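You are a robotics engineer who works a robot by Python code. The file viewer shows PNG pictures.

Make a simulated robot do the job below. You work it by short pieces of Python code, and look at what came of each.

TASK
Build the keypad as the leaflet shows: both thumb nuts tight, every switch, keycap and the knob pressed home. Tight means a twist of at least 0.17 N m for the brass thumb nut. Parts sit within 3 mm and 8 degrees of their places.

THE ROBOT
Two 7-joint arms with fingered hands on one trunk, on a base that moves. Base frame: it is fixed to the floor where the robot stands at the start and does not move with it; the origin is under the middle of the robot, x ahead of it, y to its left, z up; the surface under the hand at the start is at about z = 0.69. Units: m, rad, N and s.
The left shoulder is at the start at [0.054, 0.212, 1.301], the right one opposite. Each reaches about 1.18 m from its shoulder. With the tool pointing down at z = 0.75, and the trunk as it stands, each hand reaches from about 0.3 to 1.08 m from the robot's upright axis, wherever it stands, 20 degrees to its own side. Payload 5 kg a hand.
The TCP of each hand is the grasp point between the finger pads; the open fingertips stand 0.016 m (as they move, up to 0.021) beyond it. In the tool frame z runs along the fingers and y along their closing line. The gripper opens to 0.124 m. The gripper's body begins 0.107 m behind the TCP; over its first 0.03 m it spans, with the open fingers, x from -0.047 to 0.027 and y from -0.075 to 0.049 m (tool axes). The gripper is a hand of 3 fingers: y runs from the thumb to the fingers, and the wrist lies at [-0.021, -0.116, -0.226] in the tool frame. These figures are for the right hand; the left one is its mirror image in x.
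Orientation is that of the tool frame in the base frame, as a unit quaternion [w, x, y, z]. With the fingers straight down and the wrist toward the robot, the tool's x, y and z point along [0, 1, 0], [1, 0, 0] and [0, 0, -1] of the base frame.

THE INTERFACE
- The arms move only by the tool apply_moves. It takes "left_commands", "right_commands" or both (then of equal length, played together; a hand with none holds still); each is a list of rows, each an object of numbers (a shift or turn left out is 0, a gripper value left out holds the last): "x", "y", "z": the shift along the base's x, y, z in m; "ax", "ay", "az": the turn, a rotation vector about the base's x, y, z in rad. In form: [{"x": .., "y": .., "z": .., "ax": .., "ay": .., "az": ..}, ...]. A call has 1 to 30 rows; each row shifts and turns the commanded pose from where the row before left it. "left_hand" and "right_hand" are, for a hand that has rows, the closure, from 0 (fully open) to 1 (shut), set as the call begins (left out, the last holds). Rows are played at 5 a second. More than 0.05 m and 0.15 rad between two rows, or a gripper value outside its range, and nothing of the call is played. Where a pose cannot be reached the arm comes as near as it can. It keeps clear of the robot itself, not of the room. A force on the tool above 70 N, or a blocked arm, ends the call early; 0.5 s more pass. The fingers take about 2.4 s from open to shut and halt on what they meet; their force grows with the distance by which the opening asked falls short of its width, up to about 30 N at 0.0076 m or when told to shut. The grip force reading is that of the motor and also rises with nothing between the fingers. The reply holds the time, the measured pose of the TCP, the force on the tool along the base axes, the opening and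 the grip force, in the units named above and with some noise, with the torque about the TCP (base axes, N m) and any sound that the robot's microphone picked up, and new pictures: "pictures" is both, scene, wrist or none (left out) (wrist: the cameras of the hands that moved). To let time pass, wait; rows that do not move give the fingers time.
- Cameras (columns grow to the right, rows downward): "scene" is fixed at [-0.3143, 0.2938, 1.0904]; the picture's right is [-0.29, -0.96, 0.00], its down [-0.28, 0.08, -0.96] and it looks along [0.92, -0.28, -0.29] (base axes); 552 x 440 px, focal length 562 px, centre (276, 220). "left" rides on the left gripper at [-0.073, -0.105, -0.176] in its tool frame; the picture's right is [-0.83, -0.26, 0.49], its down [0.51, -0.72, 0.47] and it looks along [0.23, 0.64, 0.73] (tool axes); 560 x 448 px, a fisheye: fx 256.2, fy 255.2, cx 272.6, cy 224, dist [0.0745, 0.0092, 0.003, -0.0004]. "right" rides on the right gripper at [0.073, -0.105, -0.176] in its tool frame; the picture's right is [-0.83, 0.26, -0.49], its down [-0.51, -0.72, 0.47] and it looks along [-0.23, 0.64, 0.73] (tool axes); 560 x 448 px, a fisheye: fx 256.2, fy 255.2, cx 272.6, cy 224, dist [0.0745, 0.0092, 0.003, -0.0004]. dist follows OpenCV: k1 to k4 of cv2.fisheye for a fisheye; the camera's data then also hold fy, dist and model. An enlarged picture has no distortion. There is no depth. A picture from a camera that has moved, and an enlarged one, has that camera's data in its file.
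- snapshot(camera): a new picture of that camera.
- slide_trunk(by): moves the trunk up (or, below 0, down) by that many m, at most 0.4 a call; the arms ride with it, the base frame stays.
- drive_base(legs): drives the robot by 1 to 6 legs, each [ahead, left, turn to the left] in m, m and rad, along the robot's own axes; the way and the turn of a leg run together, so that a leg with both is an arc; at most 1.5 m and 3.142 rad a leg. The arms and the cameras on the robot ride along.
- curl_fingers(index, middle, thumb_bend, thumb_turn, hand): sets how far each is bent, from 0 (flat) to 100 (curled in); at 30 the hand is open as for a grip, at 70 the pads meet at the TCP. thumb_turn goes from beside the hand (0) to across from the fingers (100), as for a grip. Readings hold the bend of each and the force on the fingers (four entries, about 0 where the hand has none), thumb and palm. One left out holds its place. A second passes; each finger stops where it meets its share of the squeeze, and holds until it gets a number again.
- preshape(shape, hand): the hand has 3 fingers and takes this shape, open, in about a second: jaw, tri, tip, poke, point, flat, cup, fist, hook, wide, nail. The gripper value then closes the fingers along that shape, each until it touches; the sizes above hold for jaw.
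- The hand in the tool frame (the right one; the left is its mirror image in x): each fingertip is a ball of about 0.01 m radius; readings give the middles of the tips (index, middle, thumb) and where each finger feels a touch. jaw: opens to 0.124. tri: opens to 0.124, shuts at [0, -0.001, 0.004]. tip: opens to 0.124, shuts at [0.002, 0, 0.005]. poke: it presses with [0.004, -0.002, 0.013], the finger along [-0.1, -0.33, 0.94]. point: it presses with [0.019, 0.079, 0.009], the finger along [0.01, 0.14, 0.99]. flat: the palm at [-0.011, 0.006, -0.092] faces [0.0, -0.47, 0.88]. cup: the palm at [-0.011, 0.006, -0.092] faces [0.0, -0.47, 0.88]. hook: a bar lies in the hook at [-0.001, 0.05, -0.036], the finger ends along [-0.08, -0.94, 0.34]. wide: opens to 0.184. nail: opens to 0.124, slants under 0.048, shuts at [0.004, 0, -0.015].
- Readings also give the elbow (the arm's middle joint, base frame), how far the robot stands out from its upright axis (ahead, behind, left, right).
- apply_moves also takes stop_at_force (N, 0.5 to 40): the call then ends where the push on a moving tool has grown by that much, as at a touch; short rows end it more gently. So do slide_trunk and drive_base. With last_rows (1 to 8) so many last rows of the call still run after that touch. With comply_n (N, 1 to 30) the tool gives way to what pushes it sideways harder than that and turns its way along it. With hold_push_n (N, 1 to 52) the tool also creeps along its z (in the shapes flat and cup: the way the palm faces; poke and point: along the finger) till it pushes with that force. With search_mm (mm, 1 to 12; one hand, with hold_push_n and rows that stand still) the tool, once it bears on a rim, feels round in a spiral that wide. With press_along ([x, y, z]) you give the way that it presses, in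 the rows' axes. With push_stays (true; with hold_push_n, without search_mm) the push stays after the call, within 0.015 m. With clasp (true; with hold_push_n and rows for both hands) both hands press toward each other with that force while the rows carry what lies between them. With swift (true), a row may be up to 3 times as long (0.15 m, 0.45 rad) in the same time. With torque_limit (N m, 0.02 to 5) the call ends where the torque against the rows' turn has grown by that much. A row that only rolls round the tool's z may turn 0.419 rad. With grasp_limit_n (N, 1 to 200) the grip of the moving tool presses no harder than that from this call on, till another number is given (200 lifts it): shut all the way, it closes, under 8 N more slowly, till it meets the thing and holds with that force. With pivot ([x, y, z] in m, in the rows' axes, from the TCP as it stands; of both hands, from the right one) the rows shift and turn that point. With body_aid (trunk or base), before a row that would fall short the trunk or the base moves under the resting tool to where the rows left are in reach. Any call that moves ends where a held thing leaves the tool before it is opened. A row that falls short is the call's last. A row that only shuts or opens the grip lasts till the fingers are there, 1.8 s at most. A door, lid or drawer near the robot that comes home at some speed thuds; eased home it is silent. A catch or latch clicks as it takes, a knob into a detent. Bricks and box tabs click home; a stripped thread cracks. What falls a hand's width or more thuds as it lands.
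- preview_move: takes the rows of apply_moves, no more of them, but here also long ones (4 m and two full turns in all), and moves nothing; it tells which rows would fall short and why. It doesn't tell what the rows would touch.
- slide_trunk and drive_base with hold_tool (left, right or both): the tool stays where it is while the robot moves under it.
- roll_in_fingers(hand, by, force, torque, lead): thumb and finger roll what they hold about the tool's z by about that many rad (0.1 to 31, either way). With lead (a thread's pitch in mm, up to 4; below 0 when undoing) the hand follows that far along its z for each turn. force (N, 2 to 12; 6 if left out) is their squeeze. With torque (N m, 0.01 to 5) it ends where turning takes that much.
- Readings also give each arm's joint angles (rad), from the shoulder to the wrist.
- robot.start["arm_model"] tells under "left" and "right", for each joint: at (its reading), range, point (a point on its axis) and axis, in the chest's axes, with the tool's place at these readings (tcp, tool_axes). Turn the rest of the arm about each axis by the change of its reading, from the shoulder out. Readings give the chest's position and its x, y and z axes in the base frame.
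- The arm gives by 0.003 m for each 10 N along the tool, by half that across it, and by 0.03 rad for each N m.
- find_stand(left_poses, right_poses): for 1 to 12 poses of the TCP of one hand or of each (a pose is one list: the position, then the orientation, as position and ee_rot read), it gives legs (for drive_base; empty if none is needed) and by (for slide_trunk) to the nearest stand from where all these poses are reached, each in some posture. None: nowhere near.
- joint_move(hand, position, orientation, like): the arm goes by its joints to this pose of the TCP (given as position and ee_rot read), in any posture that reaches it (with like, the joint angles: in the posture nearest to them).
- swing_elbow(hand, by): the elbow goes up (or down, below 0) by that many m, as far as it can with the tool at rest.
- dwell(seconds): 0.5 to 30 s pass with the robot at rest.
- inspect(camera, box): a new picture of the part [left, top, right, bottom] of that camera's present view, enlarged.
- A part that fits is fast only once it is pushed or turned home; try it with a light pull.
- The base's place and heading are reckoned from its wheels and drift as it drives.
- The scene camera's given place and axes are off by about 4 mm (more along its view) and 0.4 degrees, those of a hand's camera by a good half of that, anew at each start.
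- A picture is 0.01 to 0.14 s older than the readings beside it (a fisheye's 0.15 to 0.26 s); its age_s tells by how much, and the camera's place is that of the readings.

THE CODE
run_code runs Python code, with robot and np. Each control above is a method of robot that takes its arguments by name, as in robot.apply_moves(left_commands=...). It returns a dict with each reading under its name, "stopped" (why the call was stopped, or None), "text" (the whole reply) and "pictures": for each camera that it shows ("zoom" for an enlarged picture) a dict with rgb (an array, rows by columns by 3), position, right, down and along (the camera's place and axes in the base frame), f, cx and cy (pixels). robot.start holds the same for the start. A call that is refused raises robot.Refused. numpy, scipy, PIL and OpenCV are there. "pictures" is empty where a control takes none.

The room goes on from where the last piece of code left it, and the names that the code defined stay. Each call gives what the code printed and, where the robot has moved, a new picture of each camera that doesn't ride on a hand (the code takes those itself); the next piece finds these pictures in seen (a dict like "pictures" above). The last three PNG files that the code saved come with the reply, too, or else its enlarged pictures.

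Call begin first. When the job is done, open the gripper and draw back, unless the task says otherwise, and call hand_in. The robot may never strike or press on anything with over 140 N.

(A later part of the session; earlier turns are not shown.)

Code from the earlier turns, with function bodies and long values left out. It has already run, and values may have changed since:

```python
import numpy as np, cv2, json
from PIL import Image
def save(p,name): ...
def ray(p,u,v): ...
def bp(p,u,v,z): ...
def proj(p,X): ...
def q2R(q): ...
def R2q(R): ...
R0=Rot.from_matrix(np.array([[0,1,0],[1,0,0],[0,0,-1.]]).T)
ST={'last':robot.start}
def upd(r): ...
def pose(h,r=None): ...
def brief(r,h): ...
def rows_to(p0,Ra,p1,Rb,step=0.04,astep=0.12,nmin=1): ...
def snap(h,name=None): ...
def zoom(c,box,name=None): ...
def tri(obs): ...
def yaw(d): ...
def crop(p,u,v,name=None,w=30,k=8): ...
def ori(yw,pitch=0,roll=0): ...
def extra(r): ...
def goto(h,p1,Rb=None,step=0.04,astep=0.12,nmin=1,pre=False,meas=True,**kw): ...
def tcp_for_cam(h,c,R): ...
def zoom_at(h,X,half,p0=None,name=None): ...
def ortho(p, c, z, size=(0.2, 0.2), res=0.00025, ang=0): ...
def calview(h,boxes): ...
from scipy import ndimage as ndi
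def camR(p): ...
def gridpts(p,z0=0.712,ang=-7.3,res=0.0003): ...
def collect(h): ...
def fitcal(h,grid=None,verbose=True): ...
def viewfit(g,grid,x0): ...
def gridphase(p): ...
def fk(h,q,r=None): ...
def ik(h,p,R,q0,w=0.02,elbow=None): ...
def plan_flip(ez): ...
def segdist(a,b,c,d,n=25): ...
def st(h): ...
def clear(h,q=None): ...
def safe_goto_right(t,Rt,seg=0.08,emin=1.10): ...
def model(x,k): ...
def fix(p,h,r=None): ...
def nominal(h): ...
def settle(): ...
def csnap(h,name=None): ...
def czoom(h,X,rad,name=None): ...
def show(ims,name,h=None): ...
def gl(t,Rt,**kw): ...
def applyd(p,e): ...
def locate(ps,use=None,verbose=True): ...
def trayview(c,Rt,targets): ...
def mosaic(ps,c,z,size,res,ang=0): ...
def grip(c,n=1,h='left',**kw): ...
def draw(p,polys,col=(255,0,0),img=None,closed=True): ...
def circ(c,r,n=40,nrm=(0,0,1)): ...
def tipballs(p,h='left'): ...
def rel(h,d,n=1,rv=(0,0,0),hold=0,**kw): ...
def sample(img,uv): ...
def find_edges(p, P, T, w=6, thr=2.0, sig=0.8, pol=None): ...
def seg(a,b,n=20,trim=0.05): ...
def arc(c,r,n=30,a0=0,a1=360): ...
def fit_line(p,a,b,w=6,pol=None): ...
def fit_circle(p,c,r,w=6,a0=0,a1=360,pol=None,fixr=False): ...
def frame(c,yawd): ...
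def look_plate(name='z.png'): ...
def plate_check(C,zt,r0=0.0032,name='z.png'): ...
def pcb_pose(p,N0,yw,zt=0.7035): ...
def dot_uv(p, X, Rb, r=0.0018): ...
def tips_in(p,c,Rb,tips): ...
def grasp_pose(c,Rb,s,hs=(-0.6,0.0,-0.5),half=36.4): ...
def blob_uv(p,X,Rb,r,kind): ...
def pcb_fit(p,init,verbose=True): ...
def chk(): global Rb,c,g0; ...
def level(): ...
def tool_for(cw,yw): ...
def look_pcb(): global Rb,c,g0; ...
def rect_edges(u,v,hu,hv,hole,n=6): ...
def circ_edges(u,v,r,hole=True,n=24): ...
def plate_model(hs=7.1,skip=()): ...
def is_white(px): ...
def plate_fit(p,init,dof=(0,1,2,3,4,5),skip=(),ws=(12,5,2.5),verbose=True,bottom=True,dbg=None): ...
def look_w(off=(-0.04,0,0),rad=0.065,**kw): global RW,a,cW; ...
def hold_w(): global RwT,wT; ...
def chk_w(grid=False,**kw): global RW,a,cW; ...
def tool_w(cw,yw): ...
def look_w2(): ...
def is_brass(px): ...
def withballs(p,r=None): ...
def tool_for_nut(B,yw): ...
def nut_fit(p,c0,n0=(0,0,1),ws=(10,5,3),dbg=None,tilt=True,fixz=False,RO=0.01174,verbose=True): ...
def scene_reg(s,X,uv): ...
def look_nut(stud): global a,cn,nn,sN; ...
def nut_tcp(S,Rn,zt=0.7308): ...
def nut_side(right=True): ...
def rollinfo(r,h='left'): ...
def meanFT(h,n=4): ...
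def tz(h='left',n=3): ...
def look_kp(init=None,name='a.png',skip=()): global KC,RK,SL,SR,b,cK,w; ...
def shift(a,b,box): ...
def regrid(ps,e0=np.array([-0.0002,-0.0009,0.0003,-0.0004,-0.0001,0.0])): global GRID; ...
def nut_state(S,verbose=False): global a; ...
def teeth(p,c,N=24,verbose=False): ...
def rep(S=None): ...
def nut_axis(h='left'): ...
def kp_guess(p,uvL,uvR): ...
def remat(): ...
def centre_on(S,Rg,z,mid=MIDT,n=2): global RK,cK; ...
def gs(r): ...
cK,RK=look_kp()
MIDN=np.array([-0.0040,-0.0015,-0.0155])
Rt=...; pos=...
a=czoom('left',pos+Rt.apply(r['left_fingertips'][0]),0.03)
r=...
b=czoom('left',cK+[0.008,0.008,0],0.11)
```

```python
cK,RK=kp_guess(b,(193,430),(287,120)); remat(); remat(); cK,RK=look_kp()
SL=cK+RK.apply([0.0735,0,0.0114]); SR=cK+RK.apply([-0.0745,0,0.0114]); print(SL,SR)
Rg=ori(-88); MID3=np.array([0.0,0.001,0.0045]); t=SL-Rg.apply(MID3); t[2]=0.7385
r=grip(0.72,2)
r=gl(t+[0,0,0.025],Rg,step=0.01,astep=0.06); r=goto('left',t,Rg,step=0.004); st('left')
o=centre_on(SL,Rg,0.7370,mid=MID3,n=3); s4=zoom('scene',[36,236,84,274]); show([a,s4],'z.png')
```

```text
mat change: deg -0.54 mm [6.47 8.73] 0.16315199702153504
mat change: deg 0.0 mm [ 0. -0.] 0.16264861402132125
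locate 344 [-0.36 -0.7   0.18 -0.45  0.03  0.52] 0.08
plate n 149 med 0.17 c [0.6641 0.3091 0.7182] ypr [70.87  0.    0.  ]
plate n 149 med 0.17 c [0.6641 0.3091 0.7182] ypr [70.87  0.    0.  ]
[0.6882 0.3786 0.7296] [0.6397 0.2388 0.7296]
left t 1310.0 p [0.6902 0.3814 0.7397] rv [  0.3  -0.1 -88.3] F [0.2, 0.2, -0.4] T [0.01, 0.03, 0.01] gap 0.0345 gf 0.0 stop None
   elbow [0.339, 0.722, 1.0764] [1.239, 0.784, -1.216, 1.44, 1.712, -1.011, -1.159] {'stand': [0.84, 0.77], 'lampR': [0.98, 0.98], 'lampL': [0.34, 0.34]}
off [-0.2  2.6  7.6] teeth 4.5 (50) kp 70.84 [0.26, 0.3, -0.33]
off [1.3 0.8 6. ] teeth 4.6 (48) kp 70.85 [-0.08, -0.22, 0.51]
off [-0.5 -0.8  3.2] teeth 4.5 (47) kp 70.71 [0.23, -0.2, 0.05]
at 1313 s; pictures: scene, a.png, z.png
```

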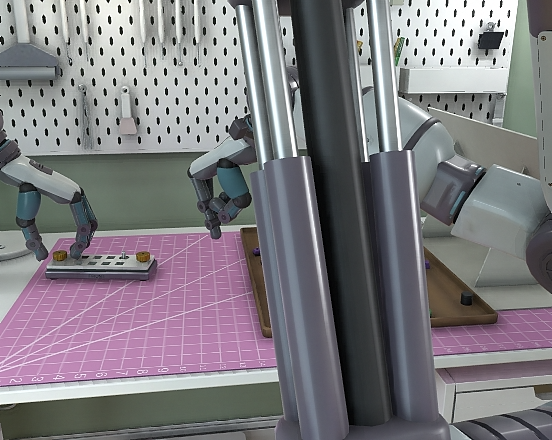

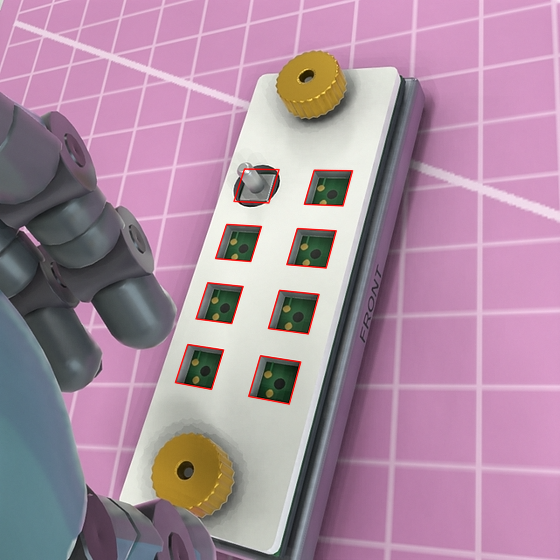

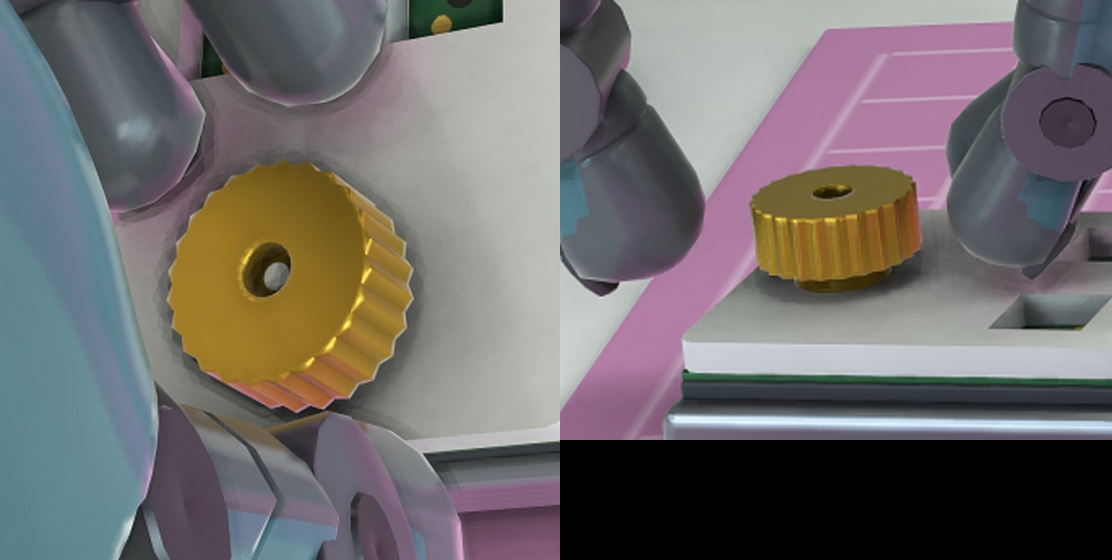

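```python
Rg=ori(-88,6); pos,Rt=pose('left'); c=o[0].copy(); t=c-Rg.apply(MID3); t[2]=0.7362
r=goto('left',t,Rg,step=0.002,astep=0.05); r=grip(0.80,3); 
def tipsw(r=None,h='left'):
    r=r or ST['last']; pos,Rt=pose(h,r); return pos+Rt.apply(r[h+'_fingertips'])
for k in range(6):
    r=rel('left',[0,0,-0.0008],1,hold=3); print(r['left_position'],r['left_mean force'],r['left_finger forces'],tipsw()[:,2].round(4))
    if r['left_mean force'][2]>0.7: break
r=rel('left',[0,0,0.0008],1,hold=3); print(r['left_position'],r['left_mean force'])
o=nut_state(SL); T=tipsw(); print(((T-o[0])*1000).round(1), (np.linalg.norm((T-o[0])[:,:2],axis=1)*1000).round(1))
s4=zoom('scene',[36,236,84,274]); show([a,s4],'z.png')
```

```text
[0.6884, 0.3819, 0.737] [-0.05, 0.05, -0.3] [0.1, 0.1, 0.1, 0.0, 0.0, 0.1] [0.7342 0.7346 0.7311]
[0.6888, 0.3822, 0.7355] [0.0, -0.07, 0.06] [0.0, 0.1, 0.0, 0.1, 0.0, 0.0] [0.7327 0.7331 0.7296]
[0.6888, 0.3827, 0.734] [0.0, 0.16, -0.16] [0.1, 0.1, 0.0, 0.0, 0.0, 0.0] [0.7312 0.7316 0.7281]
[0.69, 0.3813, 0.7333] [-0.13, -0.07, -0.09] [0.0, 0.0, 0.0, 0.0, 0.0, 0.0] [0.7305 0.7309 0.7274]
[0.6886, 0.3803, 0.7336] [0.09, -0.11, -0.03] [0.0, 0.0, 0.0, 0.0, 0.0, 0.0] [0.7308 0.7312 0.7277]
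[0.689, 0.3811, 0.7343] [0.44, 0.06, -0.1] [0.0, 0.1, 0.1, 0.0, 0.0, 0.1] [0.7315 0.7319 0.7284]
[0.6889, 0.3812, 0.7336] [0.05, -0.04, 0.13]
[[-11.9 -20.1  -1.4]
 [ 13.  -19.7  -1.1]
 [ -1.5  25.6  -4.4]] [23.4 23.6 25.6]
at 1321 s; pictures: scene, z.png
```

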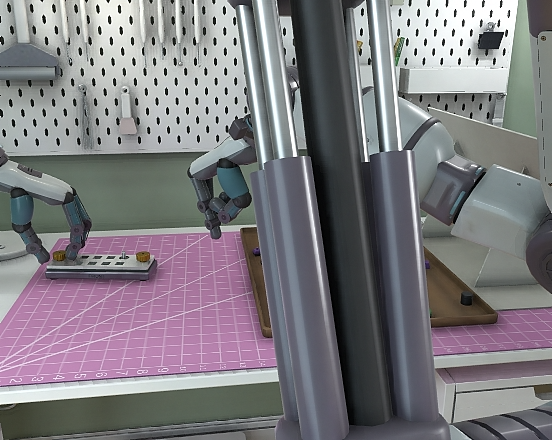

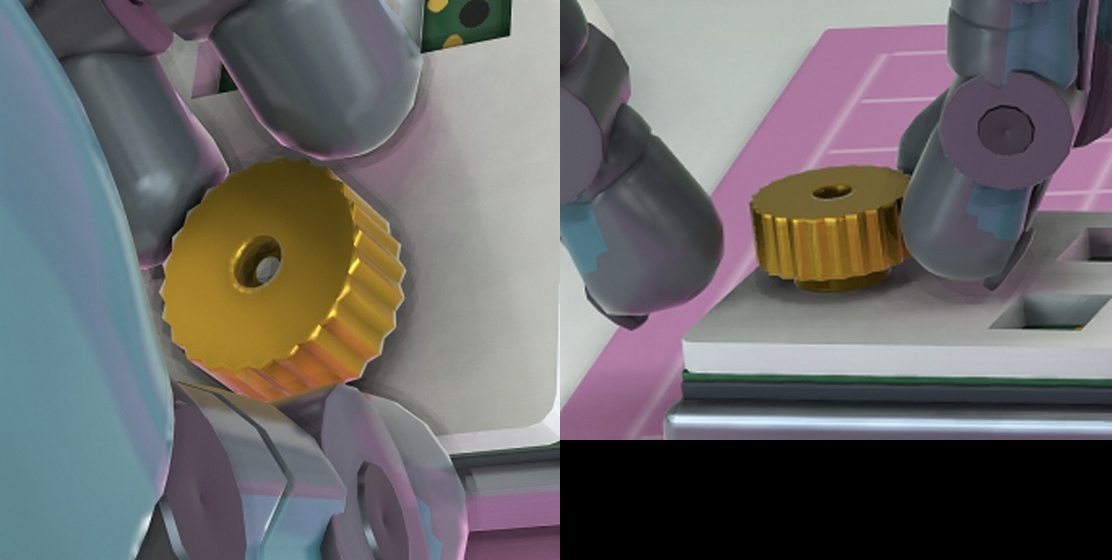

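```python
Rg=ori(-88,4.5); pos,Rt=pose('left')
r=goto('left',pos+[0,-0.0006,-0.0008],Rg); r=settle(); print(r['left_mean force'],tipsw()[:,2].round(4))
def g3(r=None):
    r=r or ST['last']; T=tipsw(r)-o[0]
    return 'r',(np.linalg.norm(T[:,:2],axis=1)*1000).round(1).tolist(),'z',(T[:,2]*1000).round(1).tolist(),'ff',r['left_finger forces'],'gf',r['left_grasp_force'],'F',r['left_wrist_force'],r.get('left_mean force'),'Tz',r['left_ft_torque'][2]
for F in [4,8]:
    r=grip(1.0,5,grasp_limit_n=F); print(F,*g3())
    for i in range(2): r=settle(); print('  ',*g3())
    if np.linalg.norm(r['left_mean force'])>5: break
o=nut_state(SL); print(o[:4]); s4=zoom('scene',[36,236,84,274]); show([a,s4],'z.png')
```

```text
[0.21, -0.01, 0.17] [0.7299 0.7304 0.7276]
4 r [18.7, 18.9, 15.4] z [-1.4, -1.2, -2.3] ff [0.2, 0.2, 0.0, 0.0, 2.3, 0.1] gf 3.9 F [1.0, 1.7, 0.0] [-0.11, 0.86, 1.48] Tz 0.01
   r [18.4, 19.4, 15.3] z [-1.3, -1.3, -2.1] ff [0.1, 0.0, 0.0, 0.1, 2.2, 0.0] gf 3.8 F [0.7, 2.2, 0.0] [-0.02, 3.99, 3.03] Tz -0.06
   r [18.5, 19.6, 15.2] z [-1.1, -1.1, -1.9] ff [0.1, 0.1, 0.0, 0.0, 2.3, 0.1] gf 4.0 F [0.4, 1.7, -0.2] [-0.09, 3.56, 2.31] Tz -0.02
8 r [18.1, 17.0, 15.2] z [-1.2, -1.2, -2.8] ff [2.3, 1.9, 0.0, 0.0, 6.9, 0.1] gf 8.7 F [-0.6, 3.0, 0.8] [0.02, 4.02, 2.67] Tz 0.01
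   r [17.7, 17.0, 15.2] z [-2.6, -1.2, -2.8] ff [1.6, 1.2, 0.1, 0.0, 5.6, 0.0] gf 8.0 F [-0.1, 4.6, 0.5] [-0.07, 4.38, 2.27] Tz 0.01
   r [17.9, 16.8, 15.4] z [-2.6, -1.2, -2.8] ff [2.1, 2.2, 0.1, 0.0, 6.7, 0.0] gf 7.8 F [-0.1, 3.5, -0.3] [0.54, 4.04, 2.36] Tz 0.01
(array([0.6886, 0.3791, 0.7322]), np.float64(-5.058209742477276), np.float64(14.958372319386836), np.float64(71.15461636298667))
at 1328 s; pictures: scene, z.png
```

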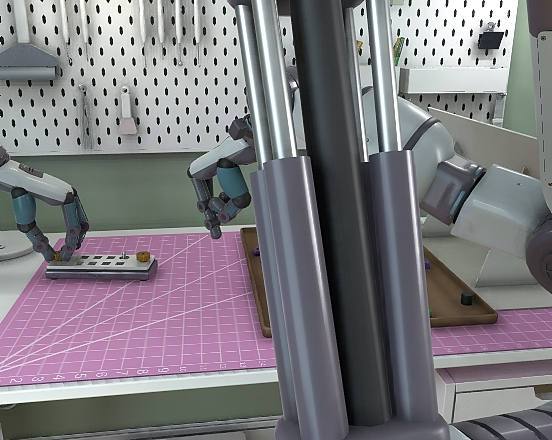

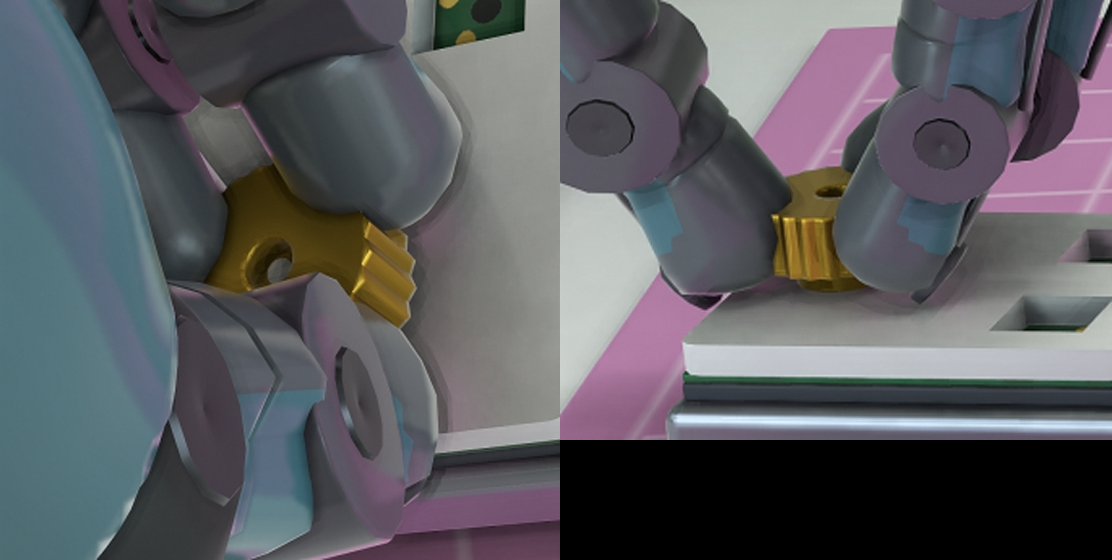

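```python
r=rel('left',[0,0.0012,0.0003],1,hold=2); print(*g3())
r=grip(1.0,4,grasp_limit_n=16); print(*g3()); r=settle(); print(*g3())
def turn(deg,n=1,**kw):
    pos,_=pose('left'); pv=o[0]-pos
    return rel('left',[0,0,0],n,rv=[0,0,-np.radians(deg)],pivot=list(pv),**kw)
def rep3(S=None):
    global o
    Ts=[];Fs=[]
    for i in range(2):
        r=settle(); pos,_=pose('left'); Ts.append(r['left_ft_torque'][2]-np.cross(o[0]-pos,r['left_wrist_force'])[2])
    o=nut_state(SL if S is None else S)
    print('yaw %.1f'%np.degrees((pose('left')[1]*R0.inv()).as_rotvec())[2],'Tz',np.round(Ts,3),'teeth %.1f (%.0f) kp %.2f'%o[1:4],o[4][:2].round(4),'\n     ',*g3()); return np.mean(Ts)
rep3(); ims=[a['rgb'][::2,::2]]
for k in range(3):
    r=turn(5); print('  just after',r['left_ft_torque'])
    T=rep3(); ims.append(a['rgb'][::2,::2])
    if abs(T)>0.19 or np.linalg.norm(o[4]-cK)>0.006: break
show(ims,'z.png')
```

```text
r [15.5, 17.8, 15.3] z [-3.3, -1.8, -2.5] ff [2.8, 2.4, 0.0, 0.0, 6.0, 0.0] gf 7.7 F [-0.3, 2.4, -0.8] [-0.35, 3.24, 1.34] Tz 0.03
r [14.4, 17.0, 14.9] z [-3.0, -1.6, -3.1] ff [8.1, 6.5, 0.1, 0.0, 14.0, 0.0] gf 16.1 F [-1.0, 2.5, -0.1] [-1.44, 2.65, 0.72] Tz -0.05
r [14.4, 17.0, 14.9] z [-3.0, -1.6, -3.1] ff [8.1, 6.5, 0.0, 0.0, 14.1, 0.0] gf 15.8 F [-1.7, 3.2, -0.7] [-1.17, 2.37, 0.66] Tz -0.05
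yaw -88.2 Tz [-0.043 -0.006] teeth -6.6 (16) kp 71.15 [0.6657 0.3104] 
      r [15.5, 16.5, 14.4] z [-3.0, -1.6, -3.1] ff [8.1, 6.5, 0.0, 0.0, 14.0, 0.0] gf 16.0 F [-2.2, 3.2, -0.8] [-1.28, 2.86, 0.39] Tz -0.02
  just after [0.05, -0.02, 0.08]
yaw -93.2 Tz [ 0.019 -0.009] teeth 6.2 (13) kp 70.96 [0.6646 0.3107] 
      r [15.9, 17.0, 14.4] z [-4.6, -3.1, -5.0] ff [7.0, 5.3, 0.1, 0.0, 12.4, 0.0] gf 16.1 F [-0.5, 3.4, -0.2] [-0.59, 3.36, 1.36] Tz -0.01
  just after [-0.28, -0.3, 0.14]
yaw -98.1 Tz [0.019 0.064] teeth 2.1 (14) kp 70.96 [0.6649 0.3093] 
      r [16.1, 16.7, 14.1] z [-3.6, -2.1, -4.1] ff [6.8, 6.0, 0.0, 0.0, 13.3, 0.0] gf 16.2 F [0.4, 3.6, 0.4] [-0.35, 3.82, 0.42] Tz 0.06
  just after [0.11, 0.1, 0.03]
yaw -103.5 Tz [0.01  0.041] teeth -1.5 (12) kp 70.65 [0.6656 0.3104] 
      r [16.3, 17.2, 13.8] z [-4.4, -2.9, -5.1] ff [6.7, 7.0, 0.0, 0.0, 13.2, 0.1] gf 16.0 F [1.4, 3.2, -1.4] [0.78, 3.73, -0.08] Tz 0.04
at 1336 s; pictures: scene, z.png
```

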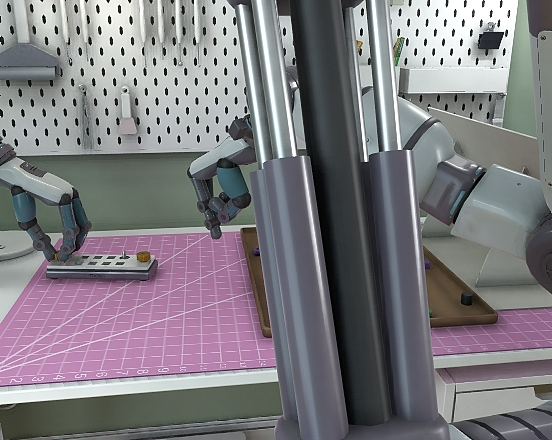

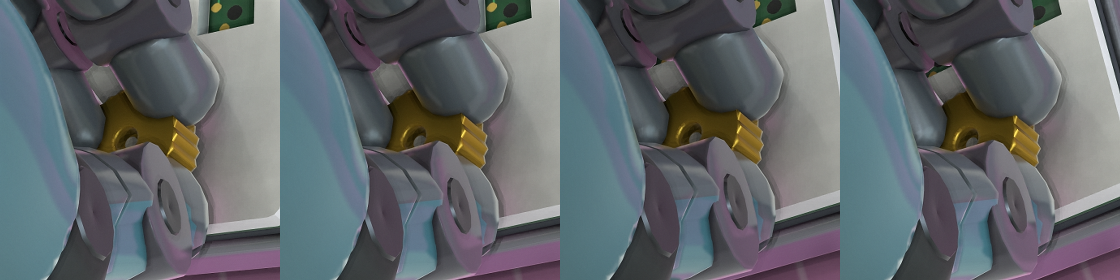

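```python
ims=[];sc=[]
for k in range(5):
    r=turn(6,2,torque_limit=0.2); print('  just after',r['left_ft_torque'],r['stopped'])
    T=rep3(); ims.append(a['rgb'][170:400,200:460]); sc.append(zoom('scene',[52,249,68,263])['rgb'][::2,::2][:,:260])
    if abs(T)>0.19 or np.linalg.norm(o[4]-cK)>0.006 or r['stopped']: break
Image.fromarray(np.vstack([np.hstack(ims),np.hstack([np.pad(s,((0,0),(0,260-s.shape[1]),(0,0))) for s in sc])])).save('z.png'); st('left')
```

```text
just after [-0.02, 0.04, -0.02] None
yaw -109.1 Tz [-0.084 -0.05 ] teeth 0.1 (7) kp 70.77 [0.6668 0.3062] 
      r [16.1, 14.6, 15.4] z [-2.7, -2.8, -2.7] ff [10.0, 12.1, 0.0, 0.1, 11.6, 0.0] gf 15.5 F [0.7, 10.6, 11.5] [-0.37, 5.33, 2.24] Tz -0.05
  just after [0.0, 0.01, 0.03] None
yaw -115.0 Tz [0.067 0.03 ] teeth 4.2 (11) kp 72.37 [0.6649 0.3084] 
      r [11.9, 18.3, 14.0] z [-2.9, -1.6, -2.8] ff [10.5, 15.4, 0.1, 0.0, 14.1, 0.0] gf 15.7 F [0.2, 4.2, 0.4] [0.17, 3.62, 1.64] Tz 0.03
  just after [0.02, 0.06, 0.04] None
yaw -120.9 Tz [0.048 0.022] teeth -1.6 (4) kp 69.58 [0.6642 0.3067] 
      r [15.7, 15.3, 15.1] z [-2.6, -1.3, -1.5] ff [10.8, 15.2, 0.0, 0.0, 13.1, 0.0] gf 16.0 F [1.0, 3.3, 0.3] [1.89, 3.97, 1.14] Tz 0.01
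  just after [-0.06, 0.06, -0.03] None
yaw -127.2 Tz [-0.039 -0.017] teeth 1.1 (1) kp 70.71 [0.6647 0.3071] 
      r [16.1, 17.1, 12.8] z [-2.4, -1.2, -1.0] ff [10.3, 16.1, 0.0, 0.0, 12.6, 0.0] gf 15.9 F [3.3, 7.5, 12.2] [2.76, 2.99, 4.71] Tz -0.02
  just after [-0.05, 0.07, -0.02] None
yaw -133.0 Tz [ 0.003 -0.06 ] teeth 0.1 (5) kp 70.51 [0.6639 0.3092] 
      r [12.0, 19.3, 11.2] z [-1.5, -2.2, -1.6] ff [13.2, 15.7, 0.1, 0.0, 11.7, 0.0] gf 16.0 F [-0.7, 3.0, 2.6] [1.3, 4.67, 6.74] Tz -0.07
left t 1346.3 p [0.6916 0.3812 0.7335] rv [  -6.    -2.3 -133. ] F [-0.7, 3.0, 2.6] T [0.0, 0.07, -0.07] gap 0.007 gf 16.0 stop None
   elbow [0.4107, 0.6318, 1.0749] [1.34, 0.564, -1.257, 1.072, 1.843, -1.555, -1.936] {'stand': [0.84, 0.77], 'lampR': [0.97, 0.97], 'lampL': [0.33, 0.36]}
at 1346 s; pictures: scene, z.png
```

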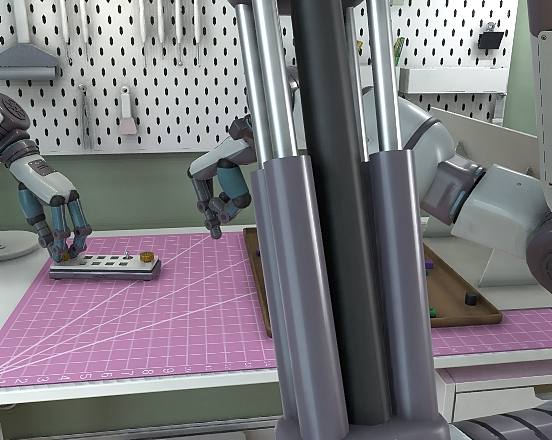

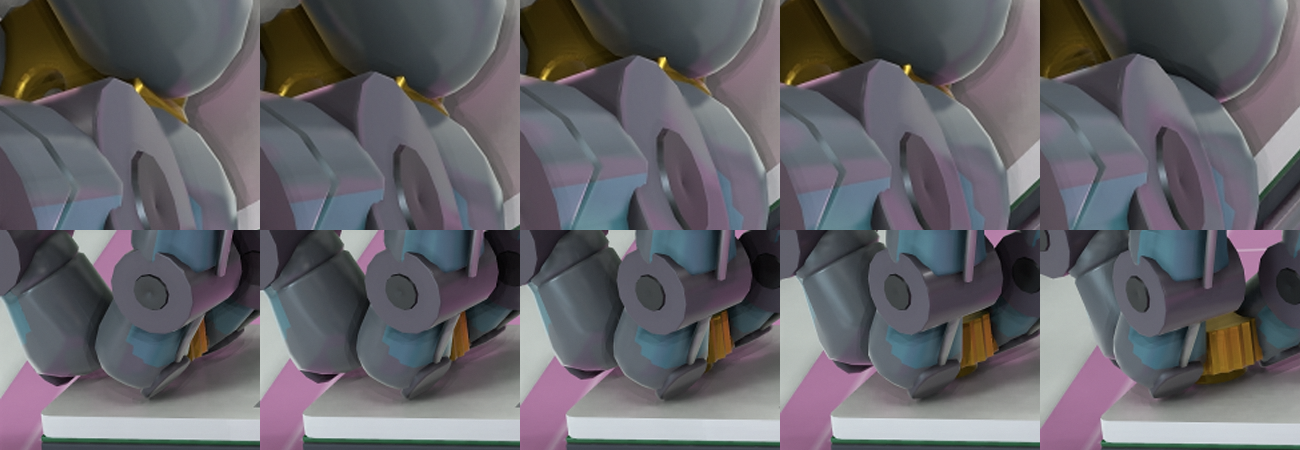

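```python
r=grip(0.68,5,grasp_limit_n=200); print(*g3()); r=rel('left',[0,0,0.03],4)
r=gl(pose('left')[0]+[0,0,0.015],ori(-70),step=0.02,astep=0.1); r=settle(); st('left')
remat(); cK,RK=look_kp(); SL=cK+RK.apply([0.0735,0,0.0114]); SR=cK+RK.apply([-0.0745,0,0.0114])
o=nut_state(SL); print(o[:4]); sl=zoom('scene',[42,240,82,272]); show([a,sl],'z.png')
```

```text
r [28.6, 30.7, 34.5] z [-1.2, -2.3, -5.1] ff [0.1, 2.2, 0.0, 0.0, 0.0, 0.1] gf 0.1 F [0.1, -1.5, -1.7] [-0.09, 0.47, 0.23] Tz 0.01
left t 1355.0 p [0.6929 0.3812 0.7785] rv [  0.1  -0.1 -70.2] F [-0.1, 0.5, 0.0] T [0.04, 0.01, 0.02] gap 0.0398 gf 0.0 stop None
   elbow [0.3177, 0.748, 1.0934] [1.232, 0.862, -1.201, 1.6, 1.534, -0.867, -0.716] {'stand': [0.84, 0.76], 'lampR': [0.97, 0.96], 'lampL': [0.32, 0.32]}
mat change: deg 0.0 mm [-0.43 -9.26] 0.19855180614893053
locate 300 [-0.27 -1.29 -0.54 -0.35  0.02  0.06] 0.08
plate n 149 med 0.09 c [0.6613 0.2997 0.7182] ypr [70.95  0.    0.  ]
plate n 149 med 0.09 c [0.6613 0.2997 0.7182] ypr [70.95  0.    0.  ]
(array([0.6863, 0.3701, 0.7322]), np.float64(-2.722914258605261), np.float64(45.899383419647215), np.float64(70.9382033933863))
at 1355 s; pictures: scene, a.png, z.png
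```

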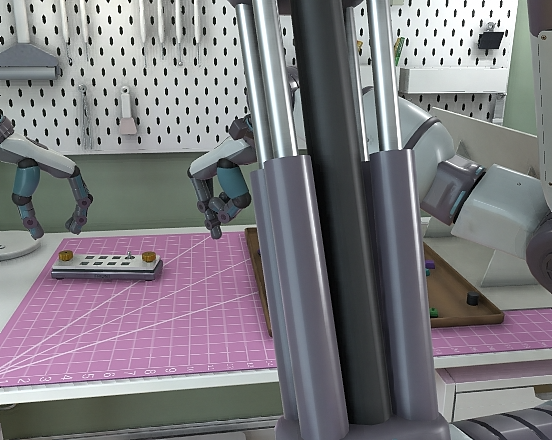

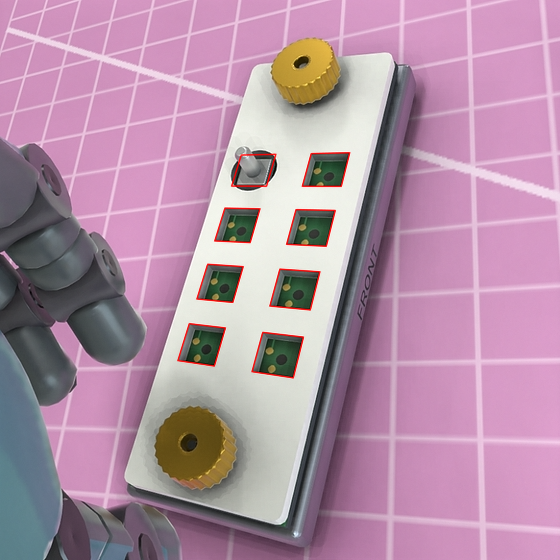

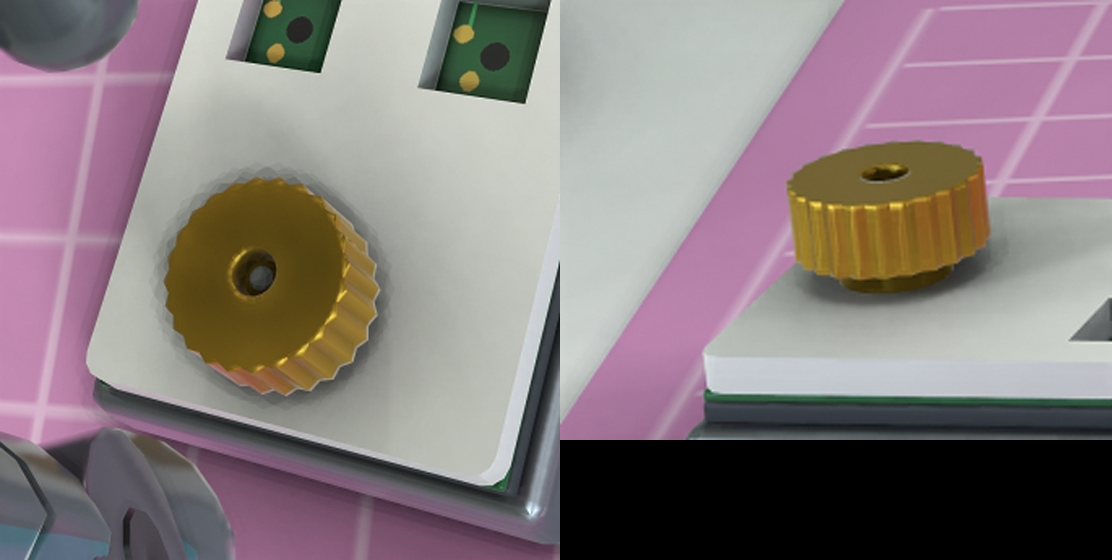

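```python
r=upd(robot.preshape(shape='nail',hand='left')); r=grip(0.72,9,grasp_limit_n=200); r=settle(); print(r['left_fingertips'])
Rg=ori(-65); t=SL-Rg.apply(MIDN); t[2]=0.7155
r=goto('left',t+[0,0,0.02],Rg,step=0.01,astep=0.06); r=goto('left',t,Rg,step=0.004); r=grip(0.76,3)
o=centre_on(SL,Rg,0.7148,mid=MIDN,n=4); r=settle(); print(r['left_position'],r['left_mean force'])
def sidez():
    S=proj(seen['scene'],SL)[0]; return zoom('scene',[S[0]-20,S[1]-18,S[0]+20,S[1]+14])
s3=sidez()
r=upd(robot.roll_in_fingers(hand='left',by=3.0,force=6,torque=0.2,lead=0.1)); rollinfo(r); brief(r,'left')
r=settle(); o=nut_state(SL); print(o[:4],o[4]); show([a,s3,sidez()],'z.png')
```

```text
[[-0.0044, 0.0267, -0.0141], [0.0127, -0.0041, -0.0577], [-0.0021, -0.0274, -0.0159]]
off [ -1.7  -1.  -17.2] teeth -2.7 (43) kp 70.85 [0.01, 0.54, 0.04]
off [ -4.4  -2.5 -16.3] teeth -2.7 (45) kp 70.81 [-0.08, -0.16, -0.06]
off [ -5.   -1.2 -18.4] teeth -2.6 (48) kp 70.72 [0.48, 0.41, 0.15]
off [ -2.8  -1.9 -17.6] teeth -2.8 (45) kp 70.81 [-0.1, 0.09, 0.05]
[0.6895, 0.3683, 0.7146] [-0.16, -0.12, -0.09]
t 1385.6 [0.6898, 0.368, 0.715] F [0.1, -0.2, 0.03] gap 0.0278 stop None ['fingers rolled: 2.985', 'strokes: 7'] []
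left t 1385.6 p [0.6898 0.368  0.715 ] rv [  0.2  -0.2 -64.7] F [-0.9, -0.1, -0.1] T [-0.01, -0.01, -0.02] gap 0.0278 gf 0.0 stop None
(array([0.6861, 0.3689, 0.7322]), np.float64(-3.396287680431978), np.float64(44.163564166683656), np.float64(70.80451891574673)) [0.6616 0.2999 0.7182]
at 1386 s; pictures: scene, z.png
```

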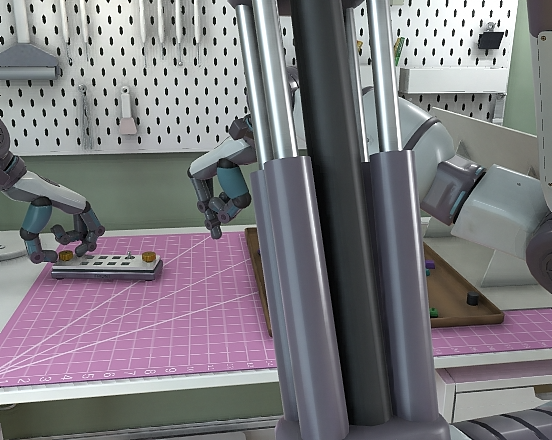

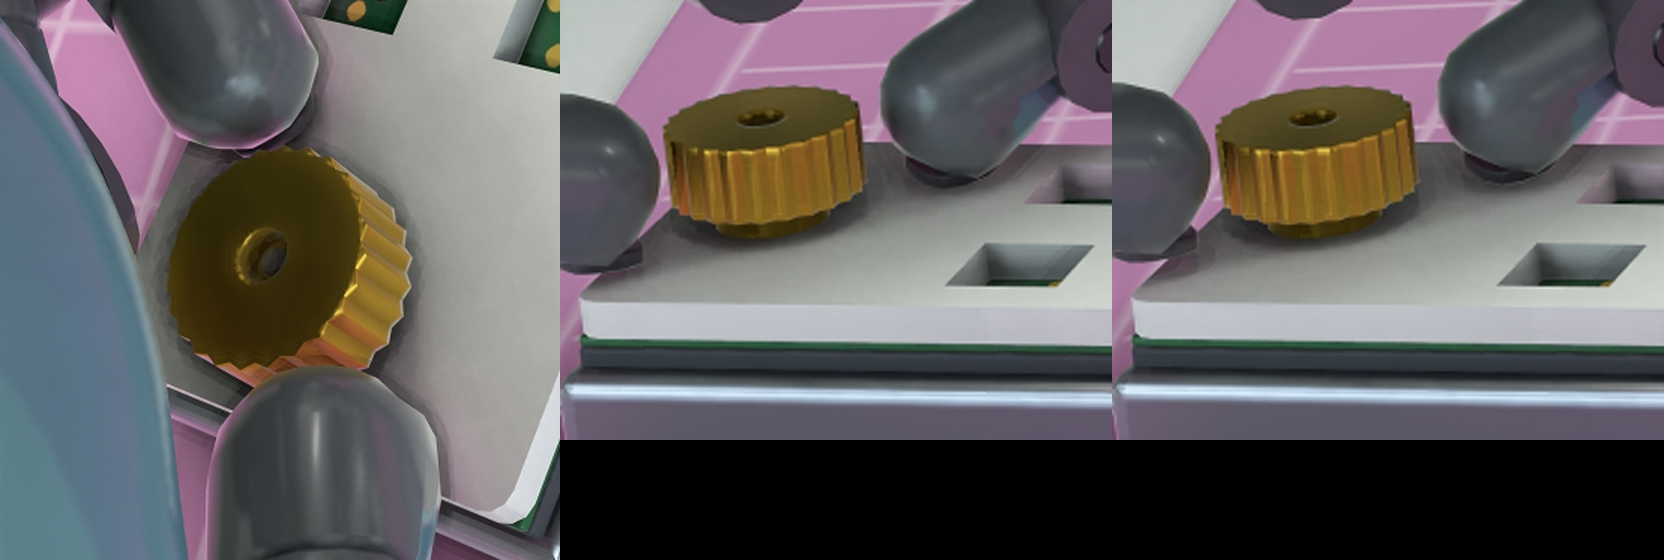

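```python
Sx=proj(seen['scene'],SL)[0]; BOX=[Sx[0]-20,Sx[1]-18,Sx[0]+20,Sx[1]+14]
def sphase(s,cx=204.,R=99.,rows=(165,205)):
    im=s['rgb'].astype(np.float32); th=np.radians(np.arange(-38,25,0.25)); 
    g=np.mean([ndi.map_coordinates(np.log(im[...,0]+5),[np.full_like(th,y)-np.sin(th)*3,cx+R*np.sin(th)+(y-170)*0.06],order=1) for y in range(*rows,2)],0)
    g=g-ndi.gaussian_filter1d(g,40); z=(g*np.hanning(len(g))*np.exp(-1j*24*th)).sum(); return round(-np.degrees(np.angle(z))/24,1),round(abs(z),1)
strip=[]
def obs(tag,n=3):
    global o
    Ts=[]
    for i in range(n):
        r=settle(); pos,_=pose('left'); Ts.append(r['left_ft_torque'][2]-np.cross(o[0]-pos,r['left_wrist_force'])[2])
    o=nut_state(SL); s=zoom('scene',BOX); strip.append(s['rgb'][70:250,60:350]); T=np.array(r['left_fingertips'])
    print(tag,'yaw %.1f'%np.degrees((pose('left')[1]*R0.inv()).as_rotvec())[2],'Tz',np.round(Ts,2),'teeth %.1f (%.0f) kp %.2f'%o[1:4],'scene',sphase(s),'D %.1f'%(np.linalg.norm(T[0]-T[2])*1000),r['left_finger forces'][0],r['left_finger forces'][4],r['left_mean force'])
o=centre_on(SL,Rg,0.7148,mid=MIDN,n=2)
obs('open',1)
r=grip(1.0,6,grasp_limit_n=8); obs('grip')
r=turn(6,2); obs('turn6')
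r=grip(0.76,5); obs('open',1)
show(strip,'z.png')
```

```text
off [ -2.8  -2.3 -17.2] teeth -3.4 (46) kp 70.81 [0.01, 0.1, -0.1]
off [ -5.2  -1.9 -17.6] teeth -3.3 (46) kp 70.80 [-0.22, 0.07, 0.18]
open yaw -64.7 Tz [0.03] teeth -3.3 (46) kp 70.80 scene (np.float64(-5.4), np.float64(2.7)) D 51.3 0.0 0.0 [-0.05, -0.18, 0.03]
grip yaw -64.7 Tz [-0.05  0.   -0.02] teeth -3.2 (36) kp 70.82 scene (np.float64(-3.9), np.float64(3.2)) D 39.1 7.6 4.7 [2.15, -2.38, 0.86]
turn6 yaw -70.9 Tz [-0.01 -0.01  0.04] teeth -3.4 (39) kp 70.60 scene (np.float64(-5.1), np.float64(2.5)) D 39.7 6.7 4.2 [0.23, -2.53, 0.01]
open yaw -70.9 Tz [0.01] teeth -3.6 (44) kp 70.65 scene (np.float64(-6.0), np.float64(2.6)) D 50.6 0.0 0.0 [-0.03, 0.0, 0.36]
at 1397 s; pictures: scene, z.png
```

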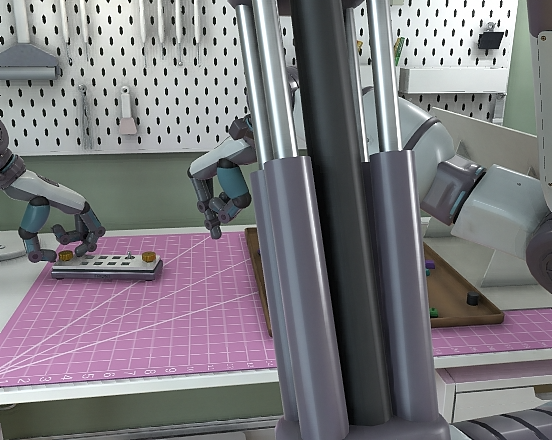

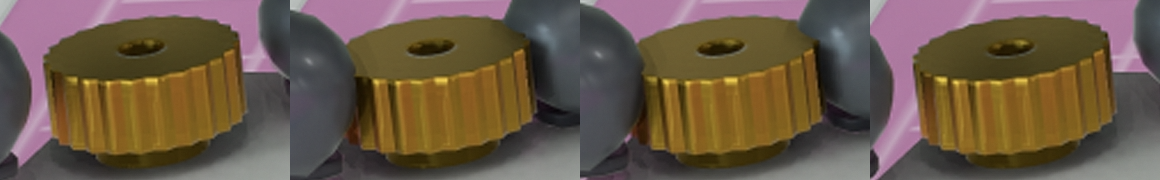

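```python
def probe(yw,F=3):
    global Rg,o
    Rg=ori(yw); pos,_=pose('left'); t=o[0]-Rg.apply(MIDN); t[2]=0.7150
    goto('left',t,Rg,step=0.003,astep=0.07)
    for i in range(3):
        r=settle(); o=nut_state(SL); pos,Rt=pose('left'); off=Rt.inv().apply(o[0]-pos); d=Rt.apply([off[0]-MIDN[0],off[1]-MIDN[1],0])
        if np.abs(d).max()<0.0009 or i==2: break
        rel('left',d*0.7,1)
    ph0=o[1]; r=grip(0.93,4,grasp_limit_n=F); T=np.array(r['left_fingertips']); o=nut_state(SL)
    print(yw,'off',(off[:2]*1000).round(1),'D %.1f'%(np.linalg.norm(T[0]-T[2])*1000),'x',(T[[0,2],0]*1000).round(1),r['left_finger forces'][0],r['left_finger forces'][4],r['left_mean force'],r['left_wrist_force'],'teeth %.1f -> %.1f kp %.2f'%(ph0,o[1],o[3]),o[4][:2].round(4),[np.round(np.array(q)*1000,1).tolist() for q in r.get('left_touch',[]) if q])
    r=grip(0.75,3)
for yw in [-55,-40,-85,-100]:
    probe(yw)
    if np.linalg.norm(o[4]-cK)>0.006: break
```

```text
-55 off [-4.9 -1.4] D 39.8 x [-5.  -3.3] 0.8 0.9 [-0.01, 0.14, 0.1] [0.5, 0.1, 0.7] teeth -3.5 -> -3.3 kp 70.83 [0.6612 0.3002] [[-7.2, 12.0, -14.7], [-3.4, -12.2, -17.1]]
  ! stopped in row 3 (left hand): the held thing left the tool; the commanded pose is now the measured one
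-40 off [-3.9 -0.4] D 40.8 x [-5.1 -3.6] 2.2 0.1 [0.3, -0.46, 0.01] [2.5, -1.3, -0.1] teeth -3.4 -> -3.3 kp 70.99 [0.6614 0.2995] [[-4.9, 9.7, -14.2]]
-85 off [-3.5 -1.6] D 38.8 x [-4.7 -2. ] 2.5 2.8 [-0.13, 0.1, 0.18] [0.5, 0.9, 0.5] teeth -3.3 -> -3.5 kp 70.90 [0.6604 0.3004] [[-4.6, 10.2, -14.7], [-3.6, -12.2, -16.5]]
-100 off [-3.5 -1.3] D 43.1 x [-4.7 -3. ] 0.2 0.1 [0.16, -0.55, 1.14] [-0.3, -0.1, -0.8] teeth -3.4 -> -4.7 kp 70.91 [0.662  0.2989] []
at 1428 s; pictures: scene, 1855_zoom.png, 1857_zoom.png, 1858_zoom.png
```

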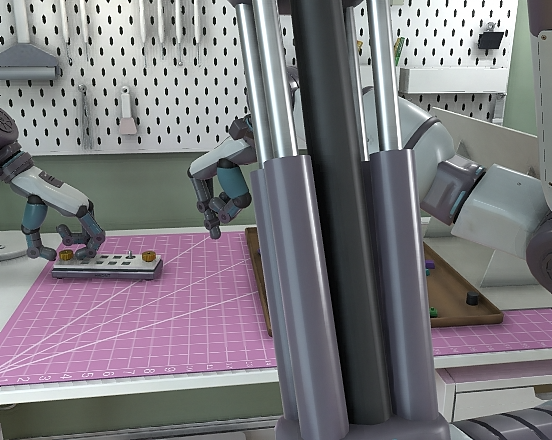

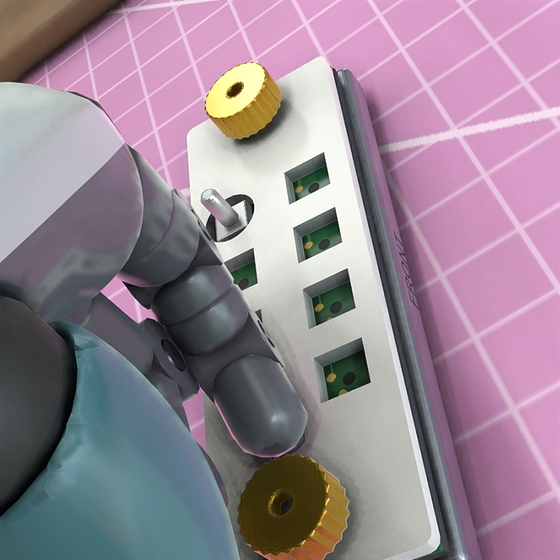

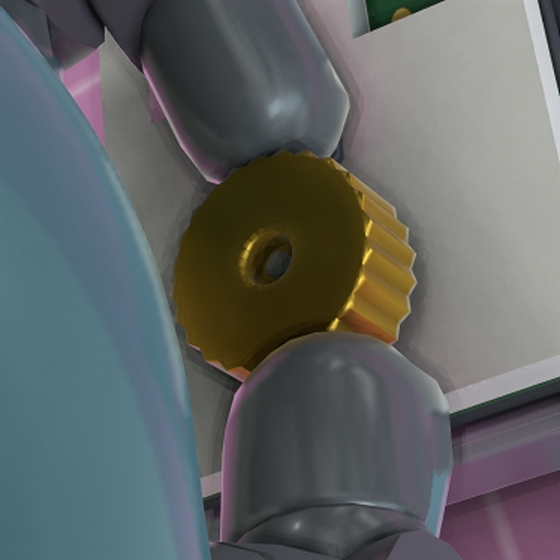

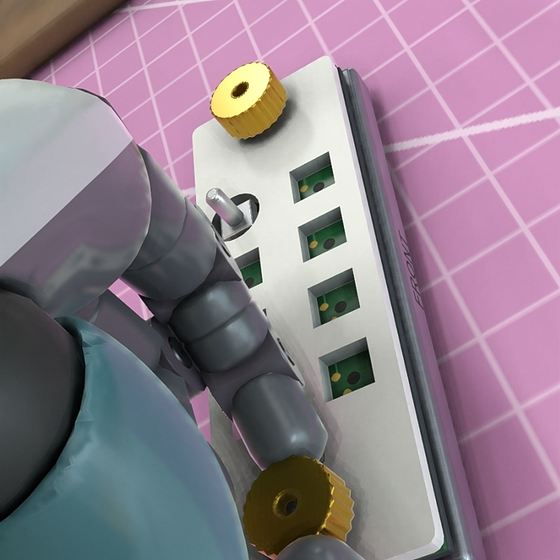

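```python
def place_on(S,Rg,mid,zi,tol=0.0008,n=5):
    # centre the pinch on the nut, index ball centre at height zi
    global o
    for i in range(n):
        r=settle(); o=nut_state(S); pos,Rt=pose('left'); m=pos+Rt.apply(mid); d=o[0]-m; d[2]=zi-tipsw()[0,2]
        print('  d',(d*1000).round(1),r['left_mean force'])
        if np.abs(d).max()<tol or i==n-1: break
        rel('left',d*0.75,1)
Rg=ori(-65,3); t=o[0]-Rg.apply(MIDN); t[2]=0.7156
r=goto('left',t,Rg,step=0.003,astep=0.07); place_on(SL,Rg,MIDN,0.7298); print(tipsw())
def g2(r=None):
    r=r or ST['last']; T=np.array(r['left_fingertips']); Tw=tipsw(r)
    return 'D %.1f'%(np.linalg.norm(T[0]-T[2])*1000),'x',(T[[0,2],0]*1000).round(1).tolist(),'z',(Tw[[0,2],2]*1000).round(1).tolist(),'ff',r['left_finger forces'][0],r['left_finger forces'][4],'gf',r['left_grasp_force'],'F',r['left_wrist_force'],r.get('left_mean force'),'Tz',r['left_ft_torque'][2]
def Dist(r=None):
    T=np.array((r or ST['last'])['left_fingertips']); return np.linalg.norm(T[0]-T[2])
for F in [4,7,10,13]:
    r=grip(1.0,5,grasp_limit_n=F); print(F,*g2())
    if Dist()<0.036 or np.linalg.norm(r['left_mean force'])>4: break
strip=[]; obs('grip'); show(strip,'z.png')
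```

```text
d [ 3.   0.1 -1.7] [-0.16, 0.23, -0.03]
  d [ 1.4 -0.9 -1. ] [0.28, -0.46, 0.46]
  d [ 0.7  0.  -2. ] [0.35, 0.03, 0.16]
  d [-0.3  0.3  0.3] [-0.5, -0.24, 0.3]
[[0.7001 0.3436 0.7295]
 [0.7019 0.3783 0.7699]
 [0.6807 0.3909 0.7291]]
4 D 34.2 x [-4.9, -2.7] z [729.6, 729.3] ff 2.8 2.2 gf 3.8 F [0.3, -0.9, 0.0] [-0.44, -0.42, 0.44] Tz -0.01
grip yaw -65.0 Tz [-0.01 -0.05  0.02] teeth -4.4 (27) kp 70.69 scene (np.float64(0.4), np.float64(6.4)) D 34.2 2.7 2.2 [-0.29, -0.65, -0.01]
at 1440 s; pictures: scene, z.png
```

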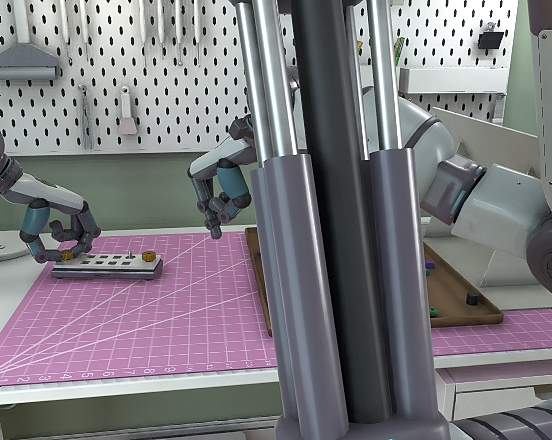

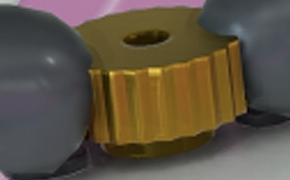

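```python
r=upd(robot.dwell(seconds=2)); print('hold',*g2())
def trial(c,F,n=5,m=1):
    r=grip(0.76,3); r=grip(c,n,grasp_limit_n=F); print(c,F,*g2(),r['left_bend'])
    for i in range(m): r=settle(); print('     ',*g2())
for c,F in [(1.0,8),(1.0,4),(0.86,200),(0.89,200)]:
    trial(c,F)
    o=nut_state(SL); print('        teeth %.1f (%.0f) kp %.2f'%o[1:4],o[4][:2])
    if np.linalg.norm(o[4]-cK)>0.006: break
r=grip(0.76,3); show([a],'z.png')
```

```text
hold D 34.2 x [-4.9, -2.7] z [729.6, 729.3] ff 2.7 2.3 gf 3.8 F [-1.1, -1.6, 0.6] [0.04, -0.44, -0.13] Tz 0.0
1.0 8 D 32.6 x [-6.7, -2.8] z [729.0, 728.8] ff 5.0 4.0 gf 7.6 F [-1.0, -1.8, 0.9] [-0.05, -0.81, 1.06] Tz 0.0 [74.0, 98.0, 50.0, 100.0]
      D 30.9 x [-6.2, -2.3] z [727.9, 729.2] ff 6.7 4.7 gf 8.3 F [0.2, -2.5, 0.7] [-0.61, -1.69, 1.58] Tz 0.06
        teeth -1.4 (24) kp 70.73 [0.6638 0.2998]
1.0 4 D 33.5 x [-5.8, -3.0] z [727.2, 729.1] ff 3.3 1.7 gf 3.7 F [0.3, -2.3, 0.6] [0.24, -0.72, 1.0] Tz 0.01 [74.0, 98.0, 50.0, 100.0]
      D 34.0 x [-4.9, -3.7] z [728.4, 728.6] ff 0.1 0.0 gf 4.2 F [-4.0, -2.8, 8.2] [-0.85, -2.44, 2.8] Tz 0.02
        teeth -0.6 (25) kp 70.35 [0.6643 0.2995]
0.86 200 D 36.8 x [-4.9, -3.0] z [729.4, 729.4] ff 2.5 1.7 gf 1.6 F [-0.5, -0.7, 0.7] [-0.53, -0.03, 0.71] Tz -0.02 [73.0, 99.0, 50.0, 100.0]
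      D 40.7 x [-5.2, -3.4] z [728.8, 729.0] ff 0.0 0.0 gf 0.7 F [-1.1, 0.0, 0.9] [-0.96, -1.15, 1.48] Tz 0.0
        teeth -0.8 (35) kp 70.23 [0.6643 0.2982]
0.89 200 D 32.9 x [-6.5, -3.4] z [729.3, 728.8] ff 2.3 1.3 gf 1.5 F [0.8, -1.6, 0.4] [0.58, -0.02, 1.12] Tz 0.01 [74.0, 99.0, 50.0, 100.0]
      D 38.3 x [-5.4, -3.0] z [729.3, 729.4] ff 0.1 0.1 gf 0.2 F [-0.9, -1.2, 2.1] [-0.21, -0.64, 1.73] Tz -0.01
        teeth -1.6 (35) kp 70.74 [0.6643 0.2986]
at 1463 s; pictures: scene, z.png
```

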